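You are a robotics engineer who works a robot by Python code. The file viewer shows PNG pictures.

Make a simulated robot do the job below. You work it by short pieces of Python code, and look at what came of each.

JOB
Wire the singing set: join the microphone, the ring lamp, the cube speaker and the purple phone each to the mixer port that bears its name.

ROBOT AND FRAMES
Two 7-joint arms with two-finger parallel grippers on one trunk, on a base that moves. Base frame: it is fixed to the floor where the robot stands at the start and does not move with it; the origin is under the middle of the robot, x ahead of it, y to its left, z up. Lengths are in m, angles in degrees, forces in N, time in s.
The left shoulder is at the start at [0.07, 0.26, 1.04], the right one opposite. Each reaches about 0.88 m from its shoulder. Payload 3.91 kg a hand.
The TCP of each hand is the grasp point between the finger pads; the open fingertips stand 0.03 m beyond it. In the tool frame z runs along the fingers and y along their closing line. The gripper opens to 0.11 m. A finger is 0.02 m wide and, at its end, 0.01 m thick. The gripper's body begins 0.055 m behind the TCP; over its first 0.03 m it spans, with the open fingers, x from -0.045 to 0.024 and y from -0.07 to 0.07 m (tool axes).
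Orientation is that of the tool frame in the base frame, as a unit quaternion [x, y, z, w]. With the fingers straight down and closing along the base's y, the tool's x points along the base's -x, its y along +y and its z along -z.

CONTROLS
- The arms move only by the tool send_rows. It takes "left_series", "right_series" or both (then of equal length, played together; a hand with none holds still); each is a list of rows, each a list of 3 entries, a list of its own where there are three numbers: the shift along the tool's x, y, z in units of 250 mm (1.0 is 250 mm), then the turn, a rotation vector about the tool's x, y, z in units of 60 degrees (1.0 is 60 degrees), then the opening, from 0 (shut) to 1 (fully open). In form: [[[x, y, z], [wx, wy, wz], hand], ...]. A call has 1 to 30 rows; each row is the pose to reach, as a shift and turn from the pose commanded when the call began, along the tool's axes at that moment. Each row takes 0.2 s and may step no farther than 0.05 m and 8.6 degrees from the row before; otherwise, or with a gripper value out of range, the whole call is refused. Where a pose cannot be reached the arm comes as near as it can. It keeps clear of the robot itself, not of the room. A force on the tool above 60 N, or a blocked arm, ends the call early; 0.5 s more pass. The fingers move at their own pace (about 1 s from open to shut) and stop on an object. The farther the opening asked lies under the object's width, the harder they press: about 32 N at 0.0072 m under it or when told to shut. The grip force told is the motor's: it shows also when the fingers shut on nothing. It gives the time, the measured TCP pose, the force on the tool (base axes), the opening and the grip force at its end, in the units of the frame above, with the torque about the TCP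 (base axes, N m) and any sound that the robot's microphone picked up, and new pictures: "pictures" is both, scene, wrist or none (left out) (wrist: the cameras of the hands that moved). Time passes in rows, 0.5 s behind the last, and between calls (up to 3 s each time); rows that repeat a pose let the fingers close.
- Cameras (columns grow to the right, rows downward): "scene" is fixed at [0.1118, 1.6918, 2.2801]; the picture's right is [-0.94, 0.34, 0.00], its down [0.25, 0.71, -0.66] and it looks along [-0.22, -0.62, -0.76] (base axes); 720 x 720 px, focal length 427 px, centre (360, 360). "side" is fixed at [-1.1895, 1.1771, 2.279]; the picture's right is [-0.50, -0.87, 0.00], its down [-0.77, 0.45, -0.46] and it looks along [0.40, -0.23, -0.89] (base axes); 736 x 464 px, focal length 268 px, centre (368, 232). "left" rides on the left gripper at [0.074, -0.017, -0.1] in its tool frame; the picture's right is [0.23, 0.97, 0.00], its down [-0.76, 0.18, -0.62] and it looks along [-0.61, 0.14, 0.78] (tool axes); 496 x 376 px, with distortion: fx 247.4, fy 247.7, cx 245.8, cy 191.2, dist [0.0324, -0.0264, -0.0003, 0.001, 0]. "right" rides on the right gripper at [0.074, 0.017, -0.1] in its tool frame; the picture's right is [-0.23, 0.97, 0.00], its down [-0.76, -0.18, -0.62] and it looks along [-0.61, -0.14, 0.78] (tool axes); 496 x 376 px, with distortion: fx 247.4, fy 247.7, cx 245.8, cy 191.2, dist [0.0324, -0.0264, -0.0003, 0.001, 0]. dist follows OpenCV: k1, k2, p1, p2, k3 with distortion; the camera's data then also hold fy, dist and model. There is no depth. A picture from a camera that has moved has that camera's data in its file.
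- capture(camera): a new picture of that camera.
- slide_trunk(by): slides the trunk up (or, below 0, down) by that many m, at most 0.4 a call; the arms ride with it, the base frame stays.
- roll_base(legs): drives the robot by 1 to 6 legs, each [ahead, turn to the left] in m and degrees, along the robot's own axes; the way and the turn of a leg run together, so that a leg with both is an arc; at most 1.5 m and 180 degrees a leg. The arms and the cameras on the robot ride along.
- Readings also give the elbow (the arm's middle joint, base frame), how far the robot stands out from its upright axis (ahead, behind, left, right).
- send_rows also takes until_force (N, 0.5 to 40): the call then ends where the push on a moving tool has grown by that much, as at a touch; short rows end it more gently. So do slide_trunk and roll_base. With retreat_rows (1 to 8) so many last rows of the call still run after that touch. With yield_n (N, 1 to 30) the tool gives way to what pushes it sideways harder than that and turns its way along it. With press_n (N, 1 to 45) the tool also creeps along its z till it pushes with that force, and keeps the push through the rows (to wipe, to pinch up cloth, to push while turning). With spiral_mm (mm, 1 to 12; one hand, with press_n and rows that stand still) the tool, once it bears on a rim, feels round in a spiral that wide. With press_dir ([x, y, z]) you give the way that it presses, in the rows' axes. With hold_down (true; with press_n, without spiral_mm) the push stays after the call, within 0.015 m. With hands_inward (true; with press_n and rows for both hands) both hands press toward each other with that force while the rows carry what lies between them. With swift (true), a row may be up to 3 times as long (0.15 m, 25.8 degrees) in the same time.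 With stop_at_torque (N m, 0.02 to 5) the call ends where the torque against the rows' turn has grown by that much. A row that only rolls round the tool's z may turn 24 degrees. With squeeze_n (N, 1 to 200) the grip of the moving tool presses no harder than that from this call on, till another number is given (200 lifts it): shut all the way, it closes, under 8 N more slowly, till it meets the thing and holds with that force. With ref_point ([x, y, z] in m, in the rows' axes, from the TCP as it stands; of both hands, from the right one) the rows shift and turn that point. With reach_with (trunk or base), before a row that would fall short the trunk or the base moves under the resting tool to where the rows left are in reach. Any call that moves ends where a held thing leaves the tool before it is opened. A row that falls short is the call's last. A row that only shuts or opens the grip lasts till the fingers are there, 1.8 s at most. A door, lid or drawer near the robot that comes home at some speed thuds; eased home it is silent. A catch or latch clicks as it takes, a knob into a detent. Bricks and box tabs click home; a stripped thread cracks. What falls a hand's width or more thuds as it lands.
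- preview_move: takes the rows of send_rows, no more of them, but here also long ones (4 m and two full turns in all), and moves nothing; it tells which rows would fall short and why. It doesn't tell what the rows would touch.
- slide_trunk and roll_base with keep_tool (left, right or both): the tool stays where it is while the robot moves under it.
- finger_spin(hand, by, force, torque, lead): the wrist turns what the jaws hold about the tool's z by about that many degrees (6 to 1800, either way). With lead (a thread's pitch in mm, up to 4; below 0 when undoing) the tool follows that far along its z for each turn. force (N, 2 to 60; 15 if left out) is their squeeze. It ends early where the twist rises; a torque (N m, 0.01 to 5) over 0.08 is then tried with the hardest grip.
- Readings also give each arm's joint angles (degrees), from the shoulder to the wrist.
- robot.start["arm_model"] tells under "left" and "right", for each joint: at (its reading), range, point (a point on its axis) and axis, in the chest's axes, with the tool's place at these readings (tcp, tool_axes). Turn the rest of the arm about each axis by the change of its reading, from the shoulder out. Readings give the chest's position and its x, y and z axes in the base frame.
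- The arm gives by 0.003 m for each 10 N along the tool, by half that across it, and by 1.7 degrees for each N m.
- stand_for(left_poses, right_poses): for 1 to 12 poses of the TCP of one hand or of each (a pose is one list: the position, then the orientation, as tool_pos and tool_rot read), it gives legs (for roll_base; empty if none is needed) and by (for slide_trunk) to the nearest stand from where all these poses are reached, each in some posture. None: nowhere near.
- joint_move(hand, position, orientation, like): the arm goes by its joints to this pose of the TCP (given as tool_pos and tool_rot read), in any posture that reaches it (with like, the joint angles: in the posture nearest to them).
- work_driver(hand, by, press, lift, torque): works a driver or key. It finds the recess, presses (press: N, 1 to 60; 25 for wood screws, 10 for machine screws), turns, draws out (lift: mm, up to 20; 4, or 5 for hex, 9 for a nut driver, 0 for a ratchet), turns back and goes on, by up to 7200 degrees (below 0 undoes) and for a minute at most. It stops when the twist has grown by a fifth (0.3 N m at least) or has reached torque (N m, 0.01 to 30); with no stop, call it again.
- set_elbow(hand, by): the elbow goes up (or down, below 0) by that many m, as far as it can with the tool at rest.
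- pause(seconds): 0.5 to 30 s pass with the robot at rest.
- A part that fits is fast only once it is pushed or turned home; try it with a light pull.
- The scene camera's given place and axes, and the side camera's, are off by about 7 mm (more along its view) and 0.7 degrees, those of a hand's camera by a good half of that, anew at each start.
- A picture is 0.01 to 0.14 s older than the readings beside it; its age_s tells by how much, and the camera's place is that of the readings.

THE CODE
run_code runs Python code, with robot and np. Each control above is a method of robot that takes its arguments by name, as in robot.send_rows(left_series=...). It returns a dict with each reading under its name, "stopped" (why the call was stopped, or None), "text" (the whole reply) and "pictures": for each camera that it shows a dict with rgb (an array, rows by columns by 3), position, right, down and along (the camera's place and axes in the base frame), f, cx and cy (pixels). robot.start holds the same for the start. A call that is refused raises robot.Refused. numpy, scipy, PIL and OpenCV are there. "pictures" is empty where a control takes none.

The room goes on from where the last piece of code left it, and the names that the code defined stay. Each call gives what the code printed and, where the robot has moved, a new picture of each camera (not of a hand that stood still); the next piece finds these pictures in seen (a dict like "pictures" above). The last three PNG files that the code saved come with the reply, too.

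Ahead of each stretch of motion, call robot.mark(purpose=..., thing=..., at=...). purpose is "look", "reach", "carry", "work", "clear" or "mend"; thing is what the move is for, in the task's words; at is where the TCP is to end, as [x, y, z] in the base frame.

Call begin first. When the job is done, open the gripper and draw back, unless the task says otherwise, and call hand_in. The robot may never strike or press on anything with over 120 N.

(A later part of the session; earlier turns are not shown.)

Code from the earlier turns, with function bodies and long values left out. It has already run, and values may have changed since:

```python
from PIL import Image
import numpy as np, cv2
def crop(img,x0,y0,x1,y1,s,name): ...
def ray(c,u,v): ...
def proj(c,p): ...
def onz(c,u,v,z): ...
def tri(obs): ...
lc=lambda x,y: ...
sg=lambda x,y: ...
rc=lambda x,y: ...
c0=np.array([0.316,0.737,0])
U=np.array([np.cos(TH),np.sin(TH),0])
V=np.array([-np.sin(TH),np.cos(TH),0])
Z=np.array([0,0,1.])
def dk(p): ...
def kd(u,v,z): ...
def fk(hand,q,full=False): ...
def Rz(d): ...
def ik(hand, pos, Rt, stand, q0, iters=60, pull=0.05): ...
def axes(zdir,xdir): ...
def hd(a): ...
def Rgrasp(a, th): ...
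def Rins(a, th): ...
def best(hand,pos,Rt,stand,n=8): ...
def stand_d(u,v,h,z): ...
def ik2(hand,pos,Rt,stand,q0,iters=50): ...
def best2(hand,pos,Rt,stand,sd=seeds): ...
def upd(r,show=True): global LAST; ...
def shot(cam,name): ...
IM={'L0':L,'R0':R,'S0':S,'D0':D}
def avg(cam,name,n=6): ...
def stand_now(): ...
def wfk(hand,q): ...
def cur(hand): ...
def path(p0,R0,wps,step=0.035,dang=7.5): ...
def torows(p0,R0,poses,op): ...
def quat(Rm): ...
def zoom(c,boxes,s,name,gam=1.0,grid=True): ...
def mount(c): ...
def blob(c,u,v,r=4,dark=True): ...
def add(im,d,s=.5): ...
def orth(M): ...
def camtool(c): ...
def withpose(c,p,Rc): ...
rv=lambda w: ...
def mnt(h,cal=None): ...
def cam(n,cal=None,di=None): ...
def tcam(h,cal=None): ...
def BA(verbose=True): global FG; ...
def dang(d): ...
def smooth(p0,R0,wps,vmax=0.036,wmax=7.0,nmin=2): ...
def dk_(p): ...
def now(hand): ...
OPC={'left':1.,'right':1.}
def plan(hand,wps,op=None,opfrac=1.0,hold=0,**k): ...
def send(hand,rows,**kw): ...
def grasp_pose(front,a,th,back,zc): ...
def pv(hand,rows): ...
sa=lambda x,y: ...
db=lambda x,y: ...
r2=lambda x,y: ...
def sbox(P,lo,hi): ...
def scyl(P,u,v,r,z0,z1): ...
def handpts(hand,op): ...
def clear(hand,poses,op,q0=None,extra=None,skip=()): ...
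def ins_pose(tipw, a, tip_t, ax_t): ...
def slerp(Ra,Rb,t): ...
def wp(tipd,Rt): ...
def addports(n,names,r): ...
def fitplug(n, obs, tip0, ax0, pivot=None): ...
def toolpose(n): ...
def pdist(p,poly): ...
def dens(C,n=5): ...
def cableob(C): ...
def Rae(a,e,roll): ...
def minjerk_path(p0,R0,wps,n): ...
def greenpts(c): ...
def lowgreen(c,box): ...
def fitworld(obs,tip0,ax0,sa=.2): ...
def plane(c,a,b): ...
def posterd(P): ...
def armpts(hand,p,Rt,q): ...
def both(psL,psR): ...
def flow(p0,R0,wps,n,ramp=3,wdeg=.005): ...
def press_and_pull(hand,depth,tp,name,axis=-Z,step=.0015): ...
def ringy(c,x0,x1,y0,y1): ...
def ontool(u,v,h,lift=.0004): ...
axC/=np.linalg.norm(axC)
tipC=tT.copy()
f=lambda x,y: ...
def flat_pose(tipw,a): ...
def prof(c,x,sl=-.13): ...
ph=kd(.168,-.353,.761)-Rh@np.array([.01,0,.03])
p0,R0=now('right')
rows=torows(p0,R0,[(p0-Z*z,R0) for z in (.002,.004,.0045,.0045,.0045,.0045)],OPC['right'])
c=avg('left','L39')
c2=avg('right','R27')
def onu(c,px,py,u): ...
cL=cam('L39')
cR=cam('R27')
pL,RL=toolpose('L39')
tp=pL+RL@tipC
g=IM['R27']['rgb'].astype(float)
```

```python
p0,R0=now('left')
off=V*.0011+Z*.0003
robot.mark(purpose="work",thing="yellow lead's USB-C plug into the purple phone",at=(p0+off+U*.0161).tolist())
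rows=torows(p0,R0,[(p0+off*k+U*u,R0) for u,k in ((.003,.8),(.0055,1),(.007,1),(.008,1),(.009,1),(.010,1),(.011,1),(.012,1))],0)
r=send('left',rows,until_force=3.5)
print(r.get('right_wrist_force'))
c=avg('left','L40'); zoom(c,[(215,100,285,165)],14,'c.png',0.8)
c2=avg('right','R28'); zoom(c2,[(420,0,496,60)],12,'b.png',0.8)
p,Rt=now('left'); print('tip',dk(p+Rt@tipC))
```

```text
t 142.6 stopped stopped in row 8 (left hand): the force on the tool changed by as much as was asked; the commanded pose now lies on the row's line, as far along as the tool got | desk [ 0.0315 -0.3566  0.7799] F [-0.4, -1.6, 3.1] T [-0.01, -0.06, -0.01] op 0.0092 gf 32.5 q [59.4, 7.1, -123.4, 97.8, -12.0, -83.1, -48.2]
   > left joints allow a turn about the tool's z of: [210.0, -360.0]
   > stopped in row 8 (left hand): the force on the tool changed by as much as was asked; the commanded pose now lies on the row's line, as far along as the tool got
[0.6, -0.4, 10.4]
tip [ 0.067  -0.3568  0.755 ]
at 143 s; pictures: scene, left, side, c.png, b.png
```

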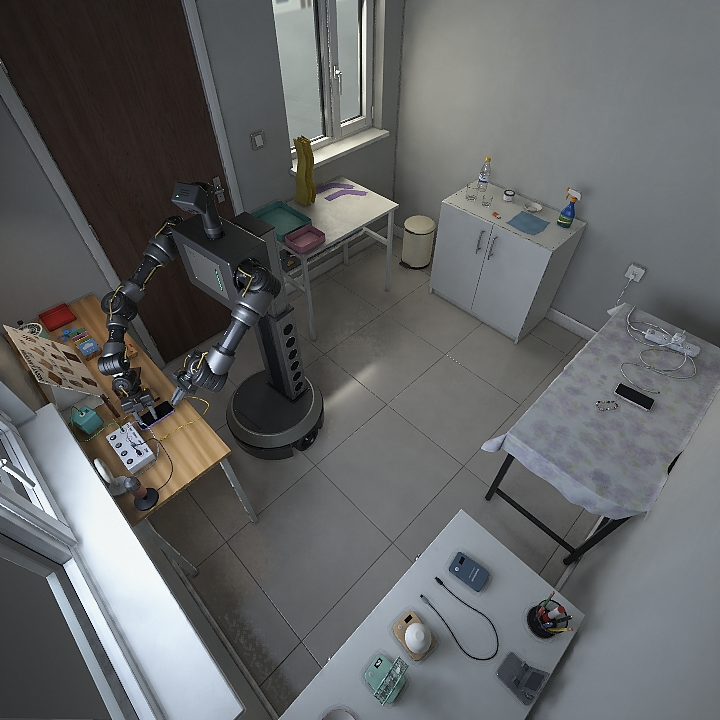

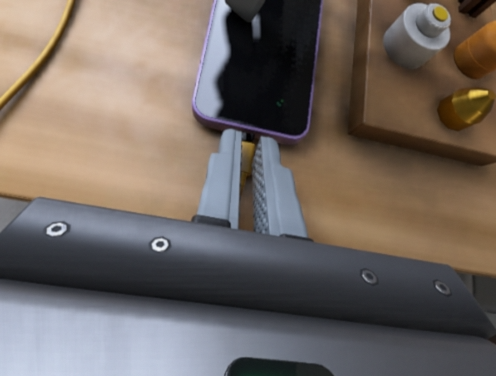

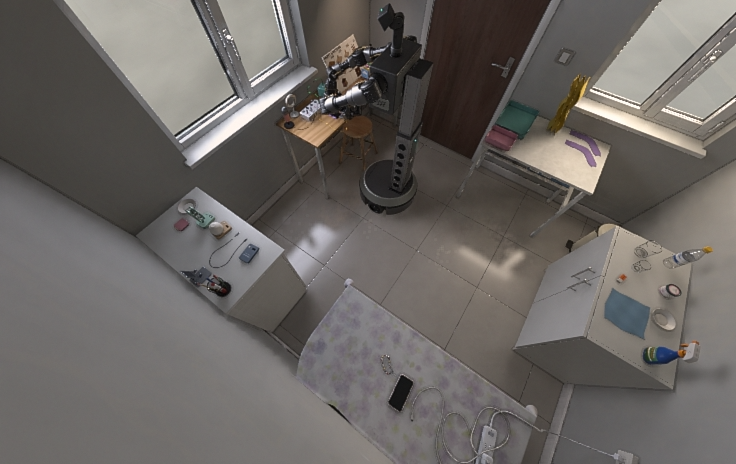

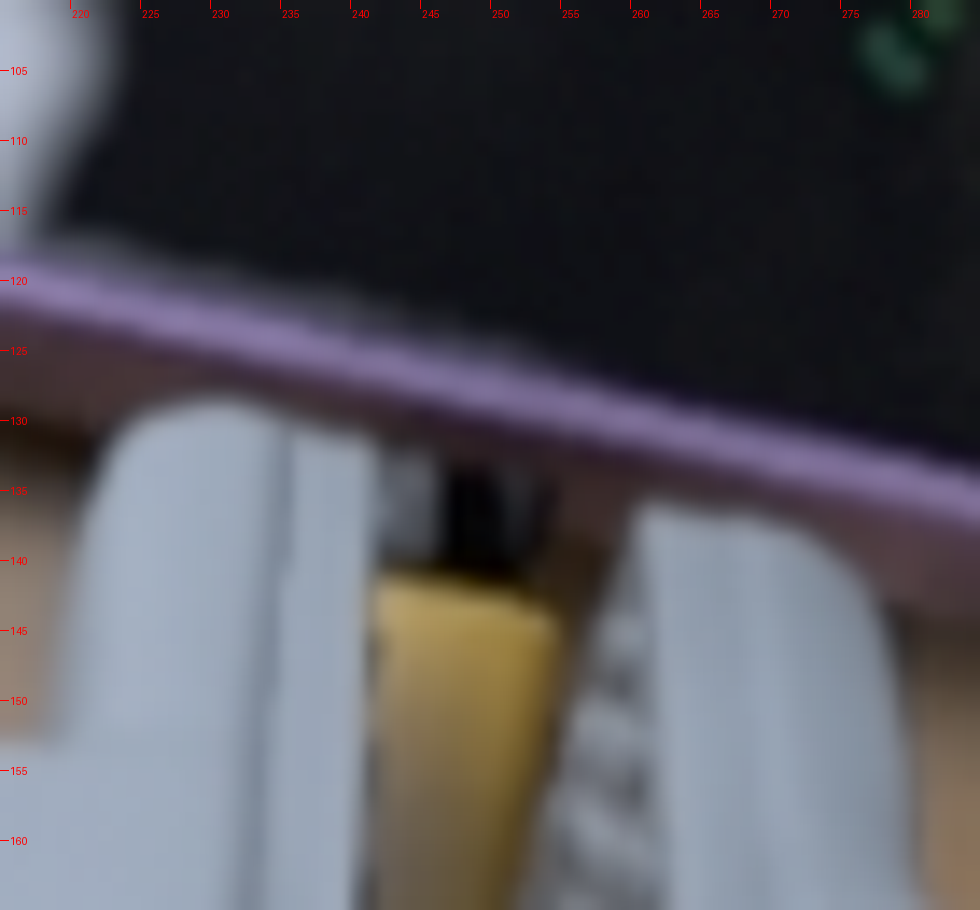

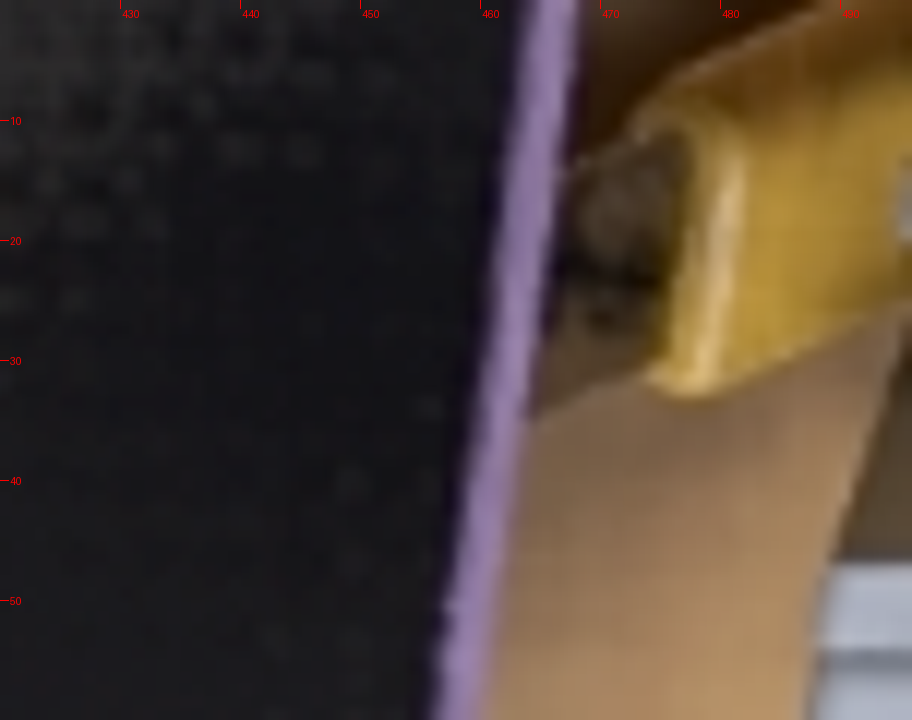

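```python
print(U,V)
def meanF(n=8):
    A=[];B=[];T=[]
    for i in range(n):
        r=robot.capture(camera='left')
        if 'left_wrist_force' not in r: print(r.keys()); return
        A.append(r['left_wrist_force']);B.append(r['right_wrist_force']);T.append(r['left_torque'])
    for nm,X in (('L',A),('R',B),('TL',T)):
        X=np.array(X); m=X.mean(0); print(nm,np.round([m@U,m@V,m[2]],2),'sd',X.std(0).round(2))
meanF()
for n in('L39','L40'):
    p,Rt=toolpose(n); print(n,dk(p),dk(p+Rt@tipC),np.round([Rt@axC@U,Rt@axC@V,(Rt@axC)[2]],4))
```

```text
[0.9063 0.4226 0.    ] [-0.4226  0.9063  0.    ]
dict_keys(['stopped', 'text', 'taken', 'pictures'])
L39 [ 0.0236 -0.3587  0.7786] [ 0.0588 -0.3583  0.7545] [1.     0.0011 0.004 ]
L40 [ 0.0317 -0.3571  0.7792] [ 0.067  -0.3568  0.755 ] [ 1.     -0.001   0.0043]
at 143 s; pictures: none, as the robot has not moved
```

```python
r=upd(robot.pause(seconds=0.5)); print(r['text'])
```

```text
t 143.2 stopped None
  left desk [ 0.0314 -0.3566  0.7799] F [-0.6, -1.8, 3.2] op 0.0092 gf 32.1 q [59.4, 7.1, -123.4, 97.8, -12.0, -83.1, -48.2]
  right desk [ 0.1685 -0.3509  0.7938] F [-0.3, -2.2, 13.9] op 0.0453 gf 0.0 q [69.0, -2.4, -99.7, 47.2, -55.1, -4.3, 68.6]
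clock: 143.2
left_tool_pos: [0.4952, 0.4271, 0.7799]
left_tool_rot: [0.883, 0.196, 0.416, -0.092]
left_wrist_force: [-0.6, -1.8, 3.2]
left_mean force: [0.1, -1.27, 1.13]
left_torque: [0.02, -0.06, -0.07]
left_opening: 0.0092
left_grasp_force: 32.1
left_joint angles: [59.4, 7.1, -123.4, 97.8, -12.0, -83.1, -48.2]
left_elbow: [0.3042, 0.6205, 1.0647]
right_tool_pos: [0.617, 0.4902, 0.7938]
right_tool_rot: [0.759, -0.638, -0.101, -0.085]
right_wrist_force: [-0.3, -2.2, 13.9]
right_mean force: [-0.25, -1.75, 12.99]
right_still pressing with: 13
right_torque: [-0.1, 0.05, -0.09]
right_opening: 0.0453
right_grasp_force: 0.0
right_joint angles: [69.0, -2.4, -99.7, 47.2, -55.1, -4.3, 68.6]
right_elbow: [0.584, 0.2082, 1.1357]
trunk travel left (down, up): [-0.786, 0.154]
robot x, y, heading: [0.1163, 0.1808, 30.6]
stands out: [0.649, 0.284, 0.348, 0.323]
chest position: [0.1121, 0.1788, 1.2761]
chest axes: [[0.8611, 0.5084, 0.0014], [-0.5084, 0.8611, 0.0003], [-0.001, -0.0009, 1.0]]
at 143 s; pictures: scene, side
```

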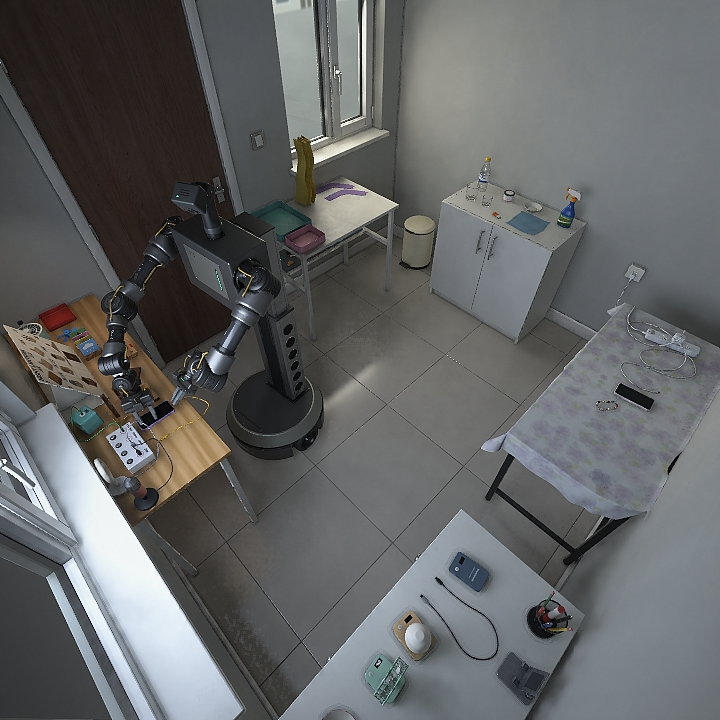

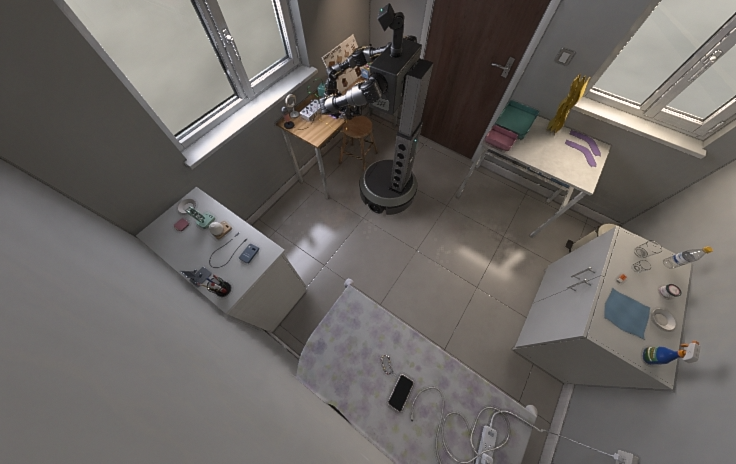

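```python
p0,R0=now('left')
off=-V*.0003+Z*.0003
rows=torows(p0,R0,[(p0+off+U*u,R0) for u in np.arange(1,9)*.0015],0)
r=send('left',rows,until_force=15)
print('right',r.get('right_wrist_force'),dk(r['right_tool_pos']) if 'right_tool_pos' in r else None)
c=avg('left','L41'); zoom(c,[(215,100,285,165)],14,'c.png',0.8)
c2=avg('right','R29'); zoom(c2,[(420,0,496,60)],12,'b.png',0.8)
p,Rt=now('left'); print('tip',dk(p+Rt@tipC))
```

```text
t 145.2 stopped None | desk [ 0.0369 -0.3593  0.7782] F [-10.6, -4.4, 1.3] T [-0.11, 0.24, 0.0] op 0.0092 gf 32.2 q [58.9, 7.5, -121.4, 97.0, -13.0, -81.6, -49.4]
   > left joints allow a turn about the tool's z of: [200.0, -360.0]
right [5.4, 4.2, 13.0] [ 0.1716 -0.3521  0.7931]
tip [ 0.0724 -0.3586  0.7537]
at 145 s; pictures: scene, left, side, c.png, b.png
```

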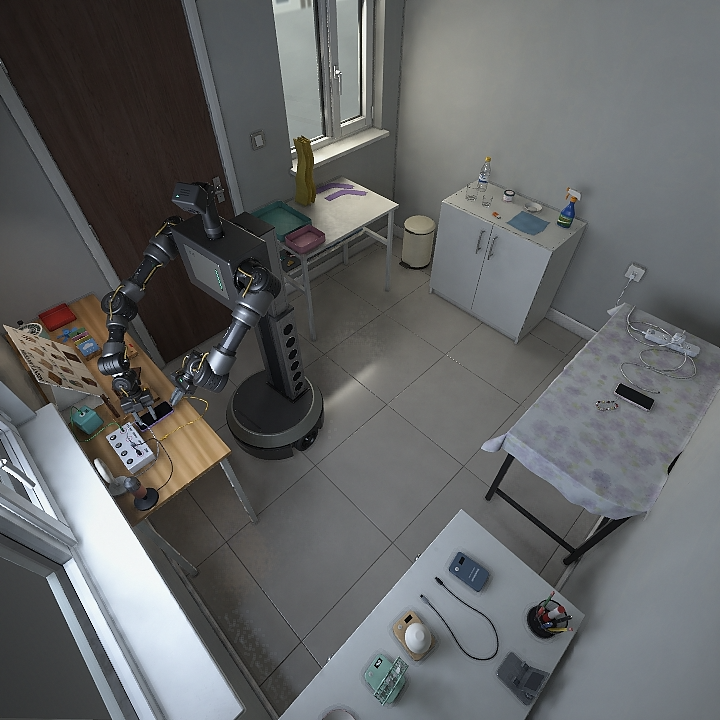

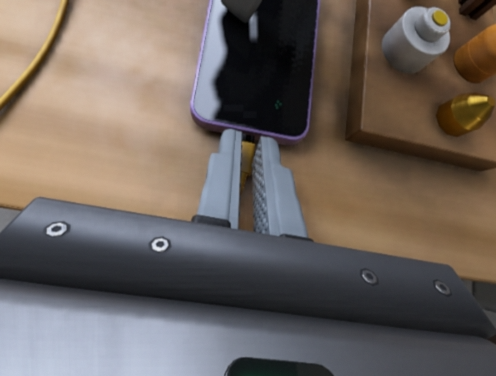

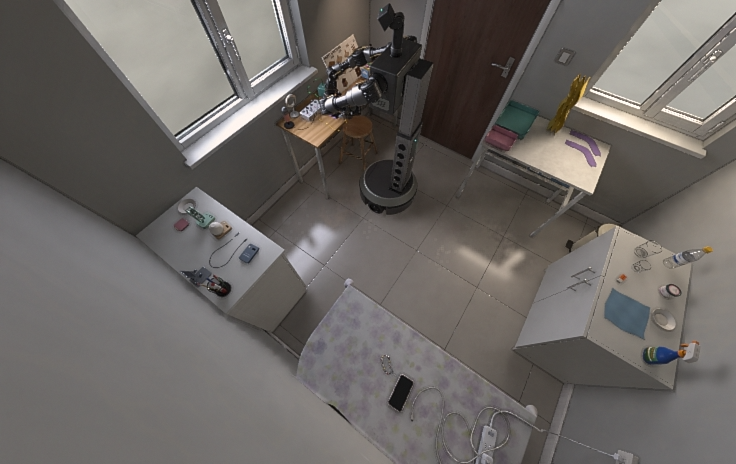

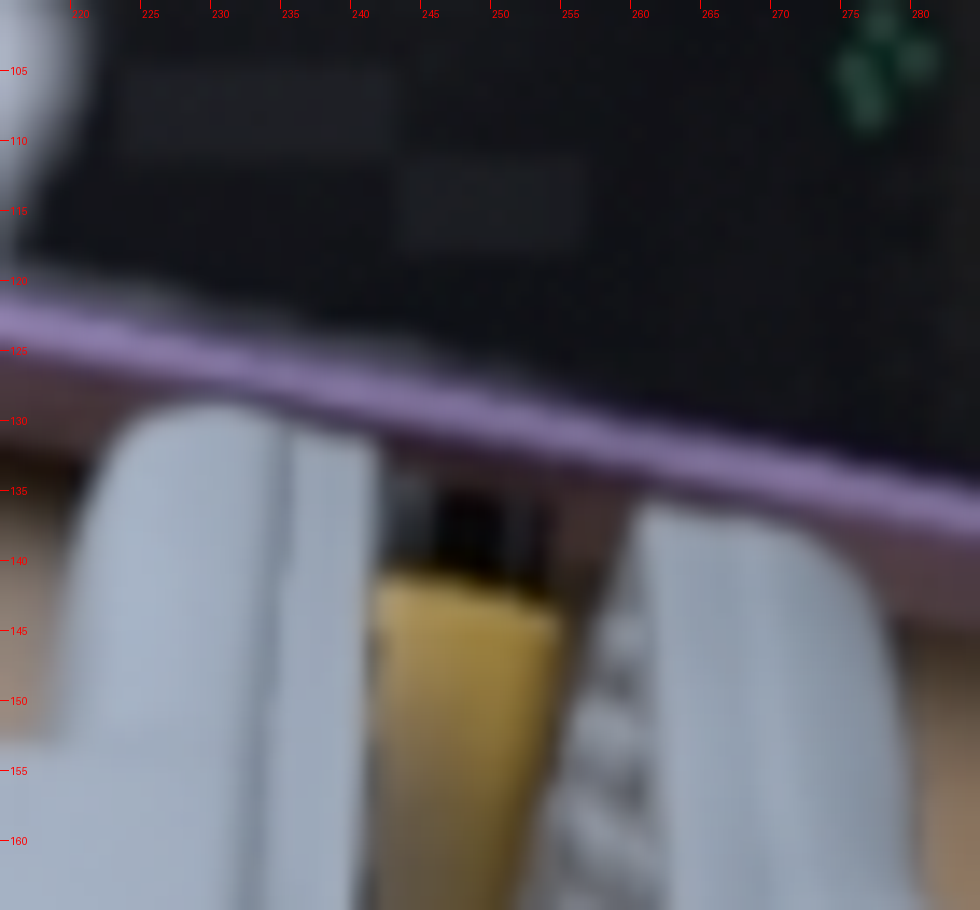

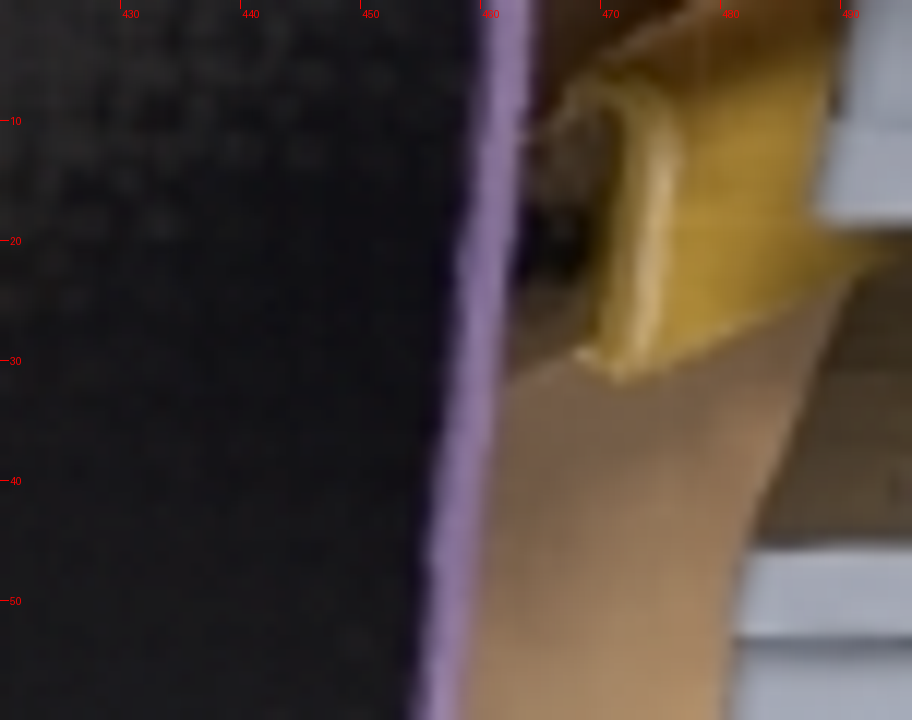

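```python
def rimfit(n):
    c=cam(n); g=IM[n]['rgb'].astype(float); s=g[...,2]-g[...,1]+0.3*g[...,0]
    P=[]
    for x in range(214,288):
        y0=int(113+ (x-249)*.22+ (0 if n in('L38','L39') else 15)); w=s[y0-5:y0+4,x].copy(); w=(g[y0-5:y0+4,x,2]-g[y0-5:y0+4,x,1]); w=np.clip(w-w.max()*.5,0,None)
        y=(w*np.arange(y0-5,y0+4)).sum()/w.sum(); P.append(dk_(onz(c,x+.5,y+.5,.762)))
    P=np.array(P); k=np.polyfit(P[:,1],P[:,0],1)
    E=[]
    for side,(xa,xb) in (('l',(188,222)),('r',(303,328))):
        Q=[]
        for y in range(5,85 if side=='l' else 105):
            w=(g[y,xa:xb,2]-g[y,xa:xb,1])+(g[y,xa:xb,0]-g[y,xa:xb,1])*.6; j=w.argmax(); lo=max(j-3,0); ww=np.clip(w[lo:j+4]-w[j]*.5,0,None)
            Q.append(dk_(onz(c,xa+lo+(ww*np.arange(len(ww))).sum()/ww.sum()+.5,y+.5,.762)))
        Q=np.array(Q); kk=np.polyfit(Q[:,0],Q[:,1],1); E.append((round(np.degrees(kk[0]),2),round(np.polyval(kk,.075),4),round(np.std(Q[:,1]-np.polyval(kk,Q[:,0]))*1000,2)))
    p,Rt=toolpose(n); a=Rt@axC; t=dk_(p+Rt@tipC)
    print(n,'rim heading',round(-np.degrees(k[0]),2),'rim u at tip v',round(np.polyval(k,t[1]),4),'sides',E,'mid v',round((E[0][1]+E[1][1])/2,4),'| tip',t.round(4),'plug heading',round(dang(a),2),'pitch',round(np.degrees(a[2]),2))
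for n in('L38','L39','L40','L41'): rimfit(n)
zoom(IM['L40'],[(230,120,270,185)],12,'a.png',0.7);zoom(IM['L41'],[(230,120,270,185)],12,'c.png',0.7)
o=Image.new('RGB',(970,780));o.paste(Image.open('a.png'),(0,0));o.paste(Image.open('c.png'),(490,0));o.save('a.png')
Image.fromarray(IM['R29']['rgb']).resize((992,752),Image.BICUBIC).save('b.png')
Image.fromarray(IM['R28']['rgb']).resize((992,752),Image.BICUBIC).save('c.png')
```

```text
L38 rim heading 0.21 rim u at tip v 0.0679 sides [(np.float64(0.09), np.float64(-0.3217), np.float64(0.04)), (np.float64(0.03), np.float64(-0.3921), np.float64(0.07))] mid v -0.3569 | tip [ 0.0598 -0.3576  0.7541] plug heading 0.02 pitch 0.08
L39 rim heading 0.14 rim u at tip v 0.0676 sides [(np.float64(0.18), np.float64(-0.3219), np.float64(0.06)), (np.float64(0.12), np.float64(-0.3922), np.float64(0.06))] mid v -0.357 | tip [ 0.0588 -0.3583  0.7545] plug heading 0.06 pitch 0.23
L40 rim heading 0.15 rim u at tip v 0.0673 sides [(np.float64(0.06), np.float64(-0.3216), np.float64(0.05)), (np.float64(0.12), np.float64(-0.3921), np.float64(0.06))] mid v -0.3568 | tip [ 0.067  -0.3568  0.755 ] plug heading -0.05 pitch 0.25
L41 rim heading 1.26 rim u at tip v 0.071 sides [(np.float64(1.44), np.float64(-0.3232), np.float64(0.05)), (np.float64(1.43), np.float64(-0.3932), np.float64(0.06))] mid v -0.3582 | tip [ 0.0724 -0.3586  0.7537] plug heading -0.21 pitch -0.46
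at 145 s; pictures: a.png, b.png, c.png
```

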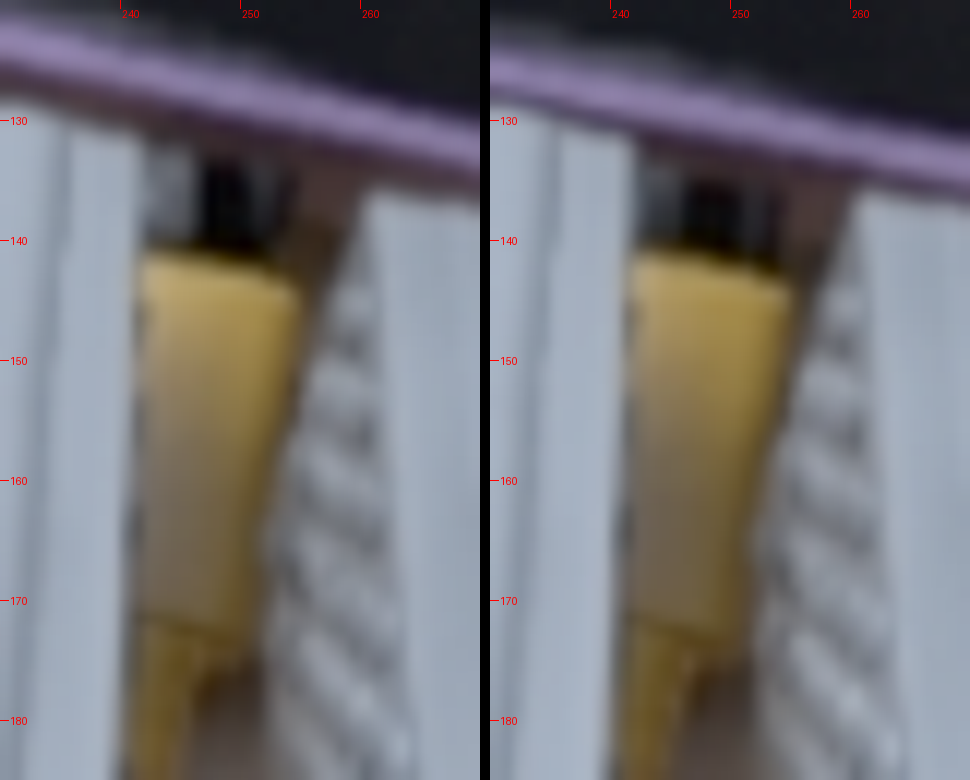

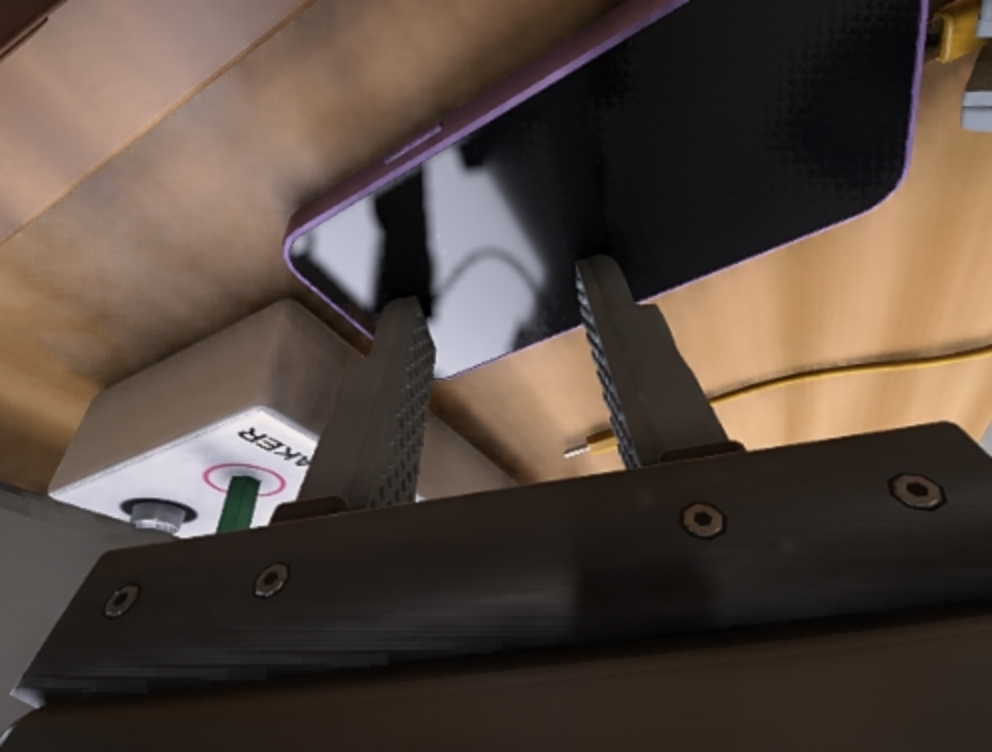

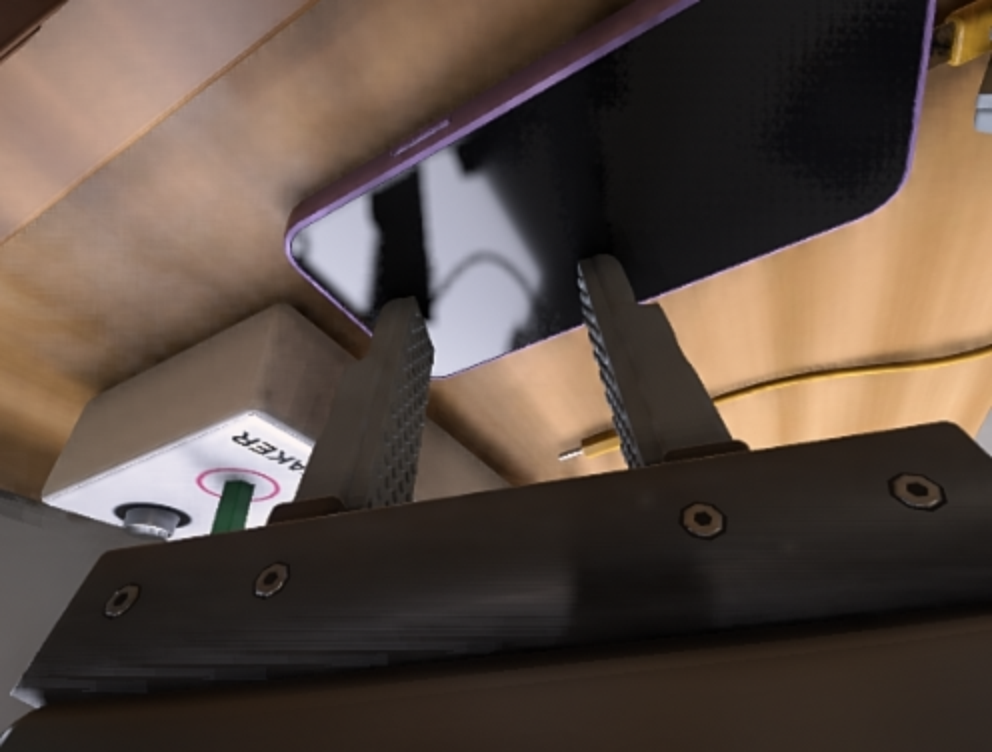

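```python
robot.mark(purpose="work",thing="purple phone (hold it down)",at=now('right')[0].tolist())
pr,Rr=now('right')
r=send('right',torows(pr,Rr,[(pr,Rr)]*4,OPC['right']),press_n=27,press_dir=(Rr.T@(-Z)).tolist(),hold_down=True)
print('left',r.get('left_wrist_force'))
p0,R0=now('left'); t0=p0+R0@tipC; d=hd(1.2)
robot.mark(purpose="work",thing="yellow lead's USB-C plug into the purple phone",at=(p0+d*.0055).tolist())
ps=[]
for i,u in enumerate(np.arange(1,9)*.0015):
    Rt=rv(Z*np.radians(1.3)*min(1,(i+1)/2))@R0; ps.append((t0+d*u-Rt@tipC,Rt))
r=send('left',torows(p0,R0,ps,0),until_force=12)
print('right',r.get('right_wrist_force'),dk(r['right_tool_pos']))
c=avg('left','L42'); zoom(c,[(215,100,285,165)],14,'c.png',0.8)
c2=avg('right','R30'); zoom(c2,[(420,0,496,60)],12,'b.png',0.8)
p,Rt=now('left'); print('tip',dk(p+Rt@tipC))
```

```text
t 146.2 stopped None | desk [ 0.1718 -0.3522  0.7928] F [4.9, -1.3, 29.7] T [-0.18, 0.36, -0.04] op 0.0442 gf 0.0 q [68.9, -2.7, -99.8, 45.8, -54.6, -3.7, 67.8]
   > right joints allow a turn about the tool's z of: [190.0, -270.0]
left [-5.7, -3.7, -3.3]
t 148.1 stopped stopped in row 6 (left hand): the force on the tool changed by as much as was asked; the commanded pose now lies on the row's line, as far along as the tool got | desk [ 0.041  -0.3605  0.7793] F [-0.2, -2.1, -3.1] T [-0.13, 0.08, -0.09] op 0.0092 gf 32.0 q [57.9, 7.6, -119.5, 96.0, -13.8, -82.3, -49.9]
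   > left joints allow a turn about the tool's z of: [210.0, -360.0]
   > stopped in row 6 (left hand): the force on the tool changed by as much as was asked; the commanded pose now lies on the row's line, as far along as the tool got
right [7.3, 4.1, 27.7] [ 0.1731 -0.3525  0.7924]
tip [ 0.0765 -0.3588  0.7546]
at 148 s; pictures: scene, left, side, c.png, b.png
```

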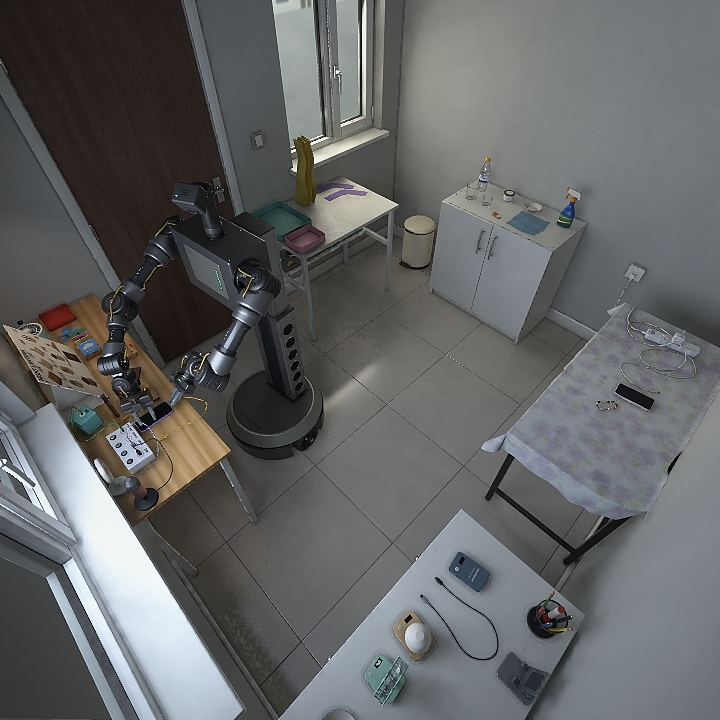

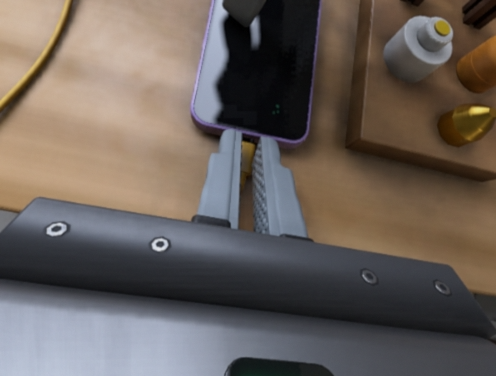

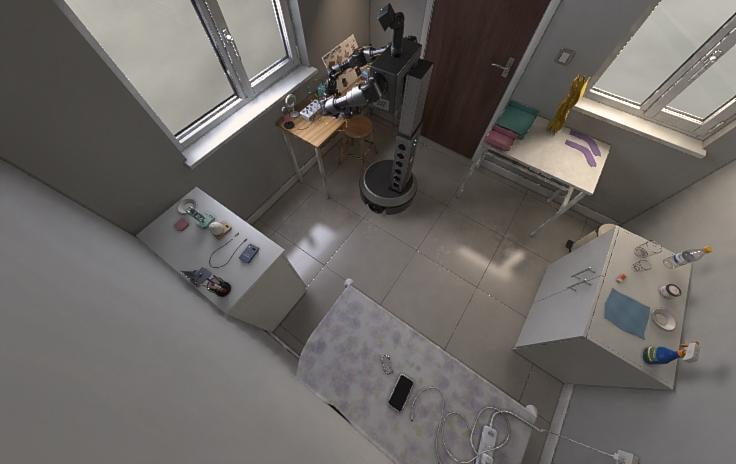

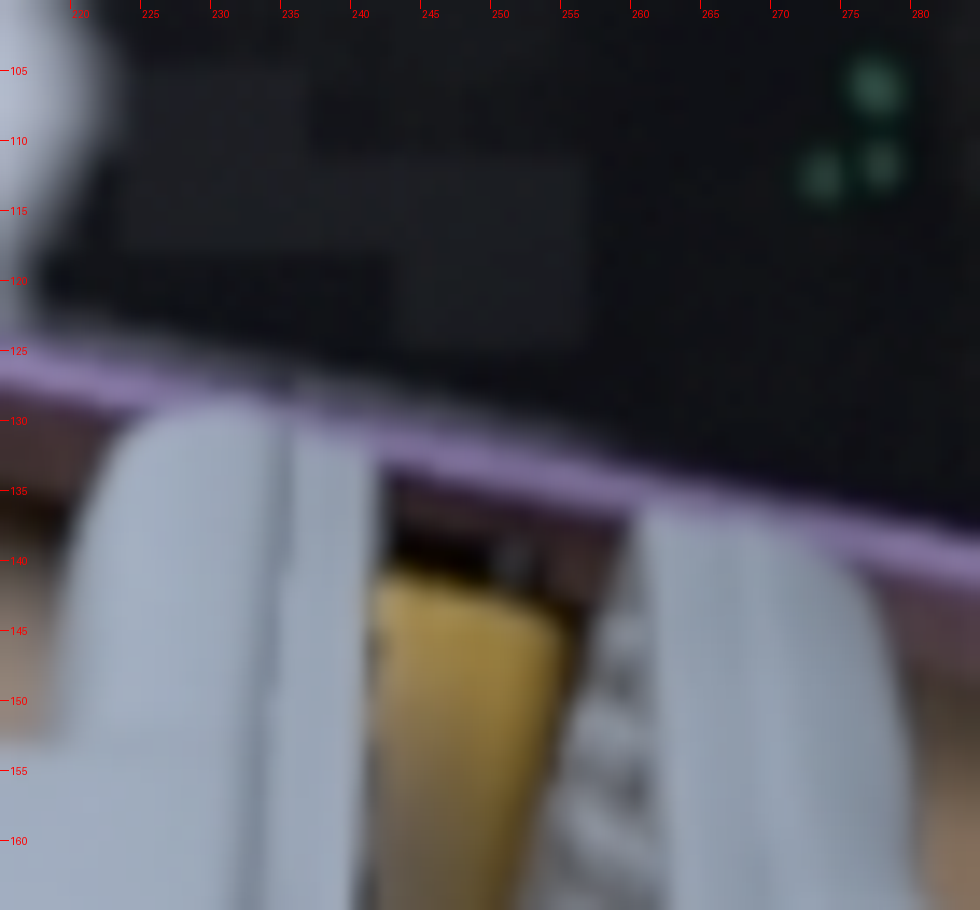

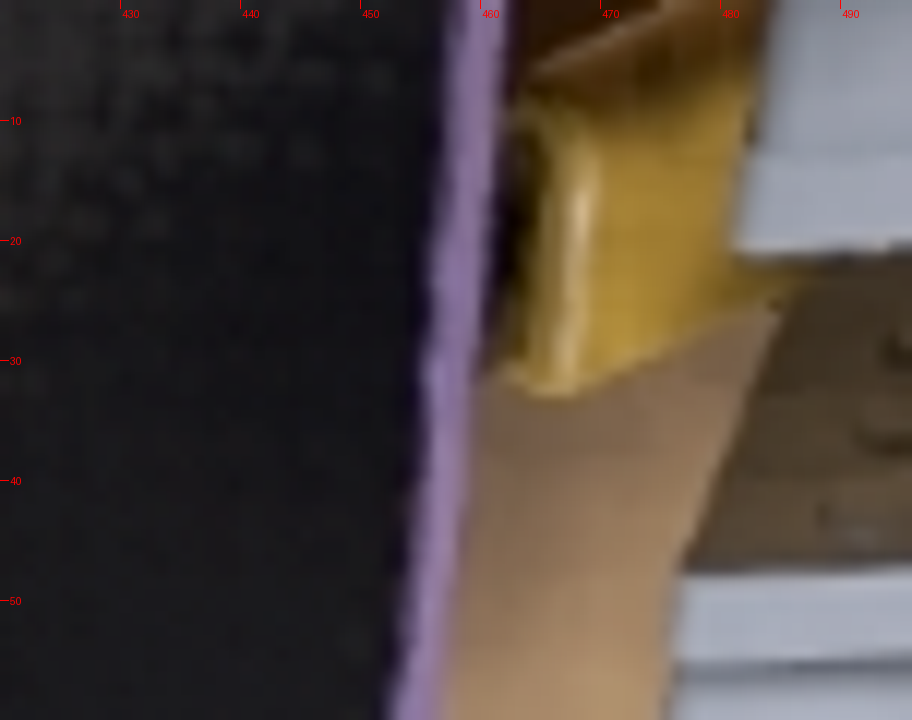

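```python
rimfit('L42')
p0,R0=now('left'); d=hd(1.6); off=-Z*.0006-V*.0003
r=send('left',torows(p0,R0,[(p0+off+d*u,R0) for u in np.arange(1,11)*.0016],0),until_force=24)
print('right',r.get('right_wrist_force'),dk(r['right_tool_pos']))
c=avg('left','L43'); zoom(c,[(215,100,285,165)],14,'c.png',0.8)
c2=avg('right','R31'); zoom(c2,[(420,0,496,60)],12,'b.png',0.8)
p,Rt=now('left'); print('tip',dk(p+Rt@tipC))
```

```text
L42 rim heading 0.71 rim u at tip v 0.0747 sides [(np.float64(1.92), np.float64(-0.3237), np.float64(0.04)), (np.float64(1.85), np.float64(-0.3939), np.float64(0.05))] mid v -0.3588 | tip [ 0.0765 -0.3588  0.7546] plug heading 1.04 pitch -0.19
t 150.3 stopped None | desk [ 0.0453 -0.3594  0.7798] F [-18.8, -8.7, 1.5] T [-0.2, 0.46, 0.02] op 0.0092 gf 32.5 q [57.6, 8.0, -117.8, 95.1, -14.7, -80.6, -50.5]
   > left joints allow a turn about the tool's z of: [200.0, -340.0]
   > heard: snap
right [13.1, 4.6, 28.3] [ 0.1735 -0.3515  0.7932]
tip [ 0.0808 -0.3583  0.7547]
at 150 s; pictures: scene, left, side, c.png, b.png
```

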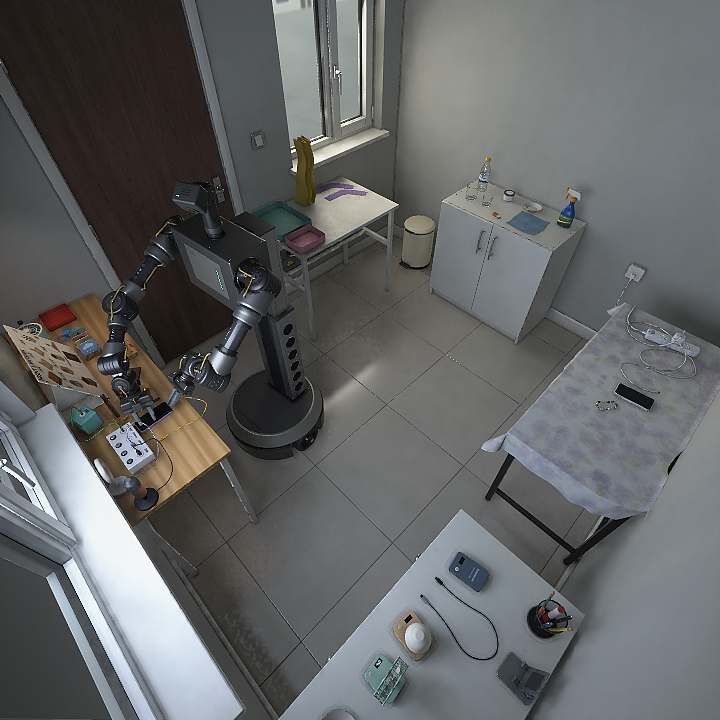

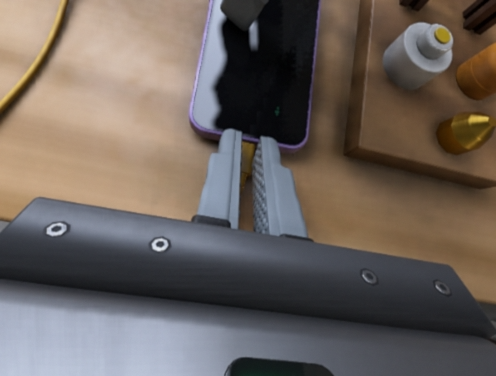

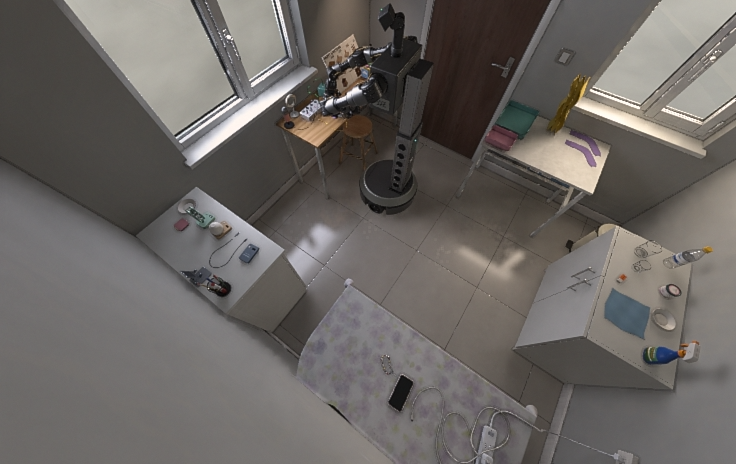

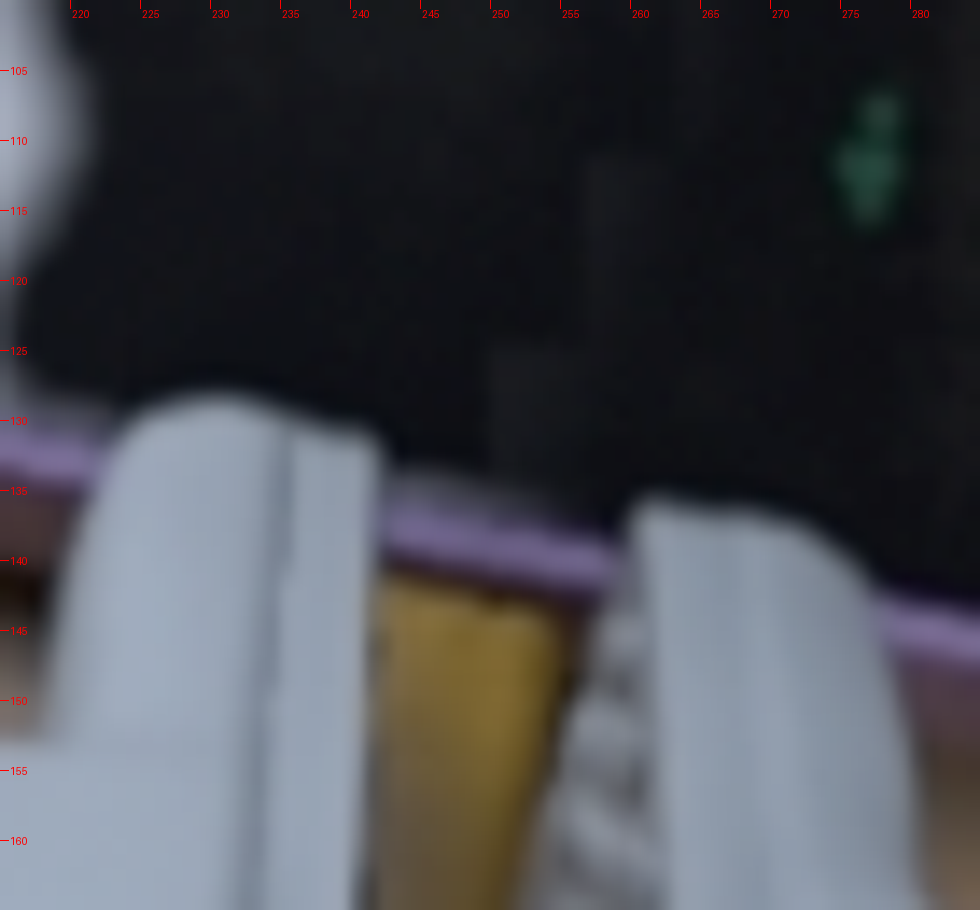

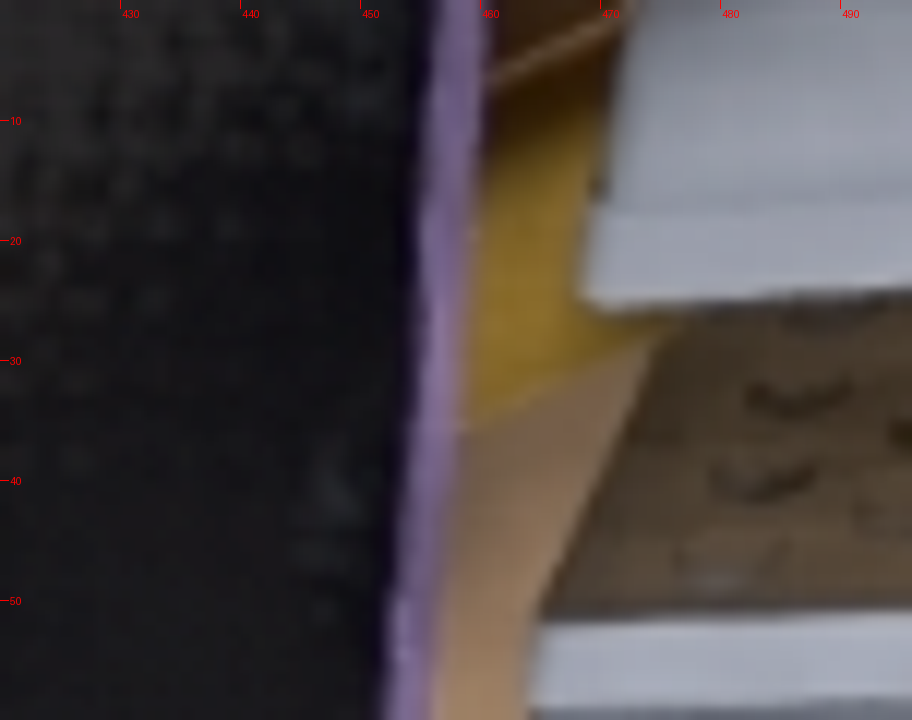

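```python
p0,R0=now('left'); d=hd(1.6); back=.0142
r=send('left',torows(p0,R0,[(p0-d*back*k,R0) for k in(.35,.7,.92,1,1,1)],0))
print(r.get('left_mean force'),'right',r.get('right_wrist_force'),dk(r['right_tool_pos']))
c=avg('left','L44'); zoom(c,[(215,100,285,165)],14,'c.png',0.8)
c2=avg('right','R32'); zoom(c2,[(420,0,496,60)],12,'b.png',0.8)
p,Rt=now('left'); print('tip',dk(p+Rt@tipC))
```

```text
t 151.6 stopped None | desk [ 0.0444 -0.36    0.7785] F [-0.1, -0.8, 1.5] T [0.0, -0.04, -0.05] op 0.0092 gf 31.8 q [58.4, 7.1, -120.4, 95.4, -13.3, -82.3, -49.1]
   > left joints allow a turn about the tool's z of: [200.0, -360.0]
[2.1, -0.52, -0.44] right [6.8, 3.5, 26.3] [ 0.1739 -0.3522  0.794 ]
tip [ 0.0798 -0.3585  0.7549]
at 152 s; pictures: scene, side, c.png, b.png
```

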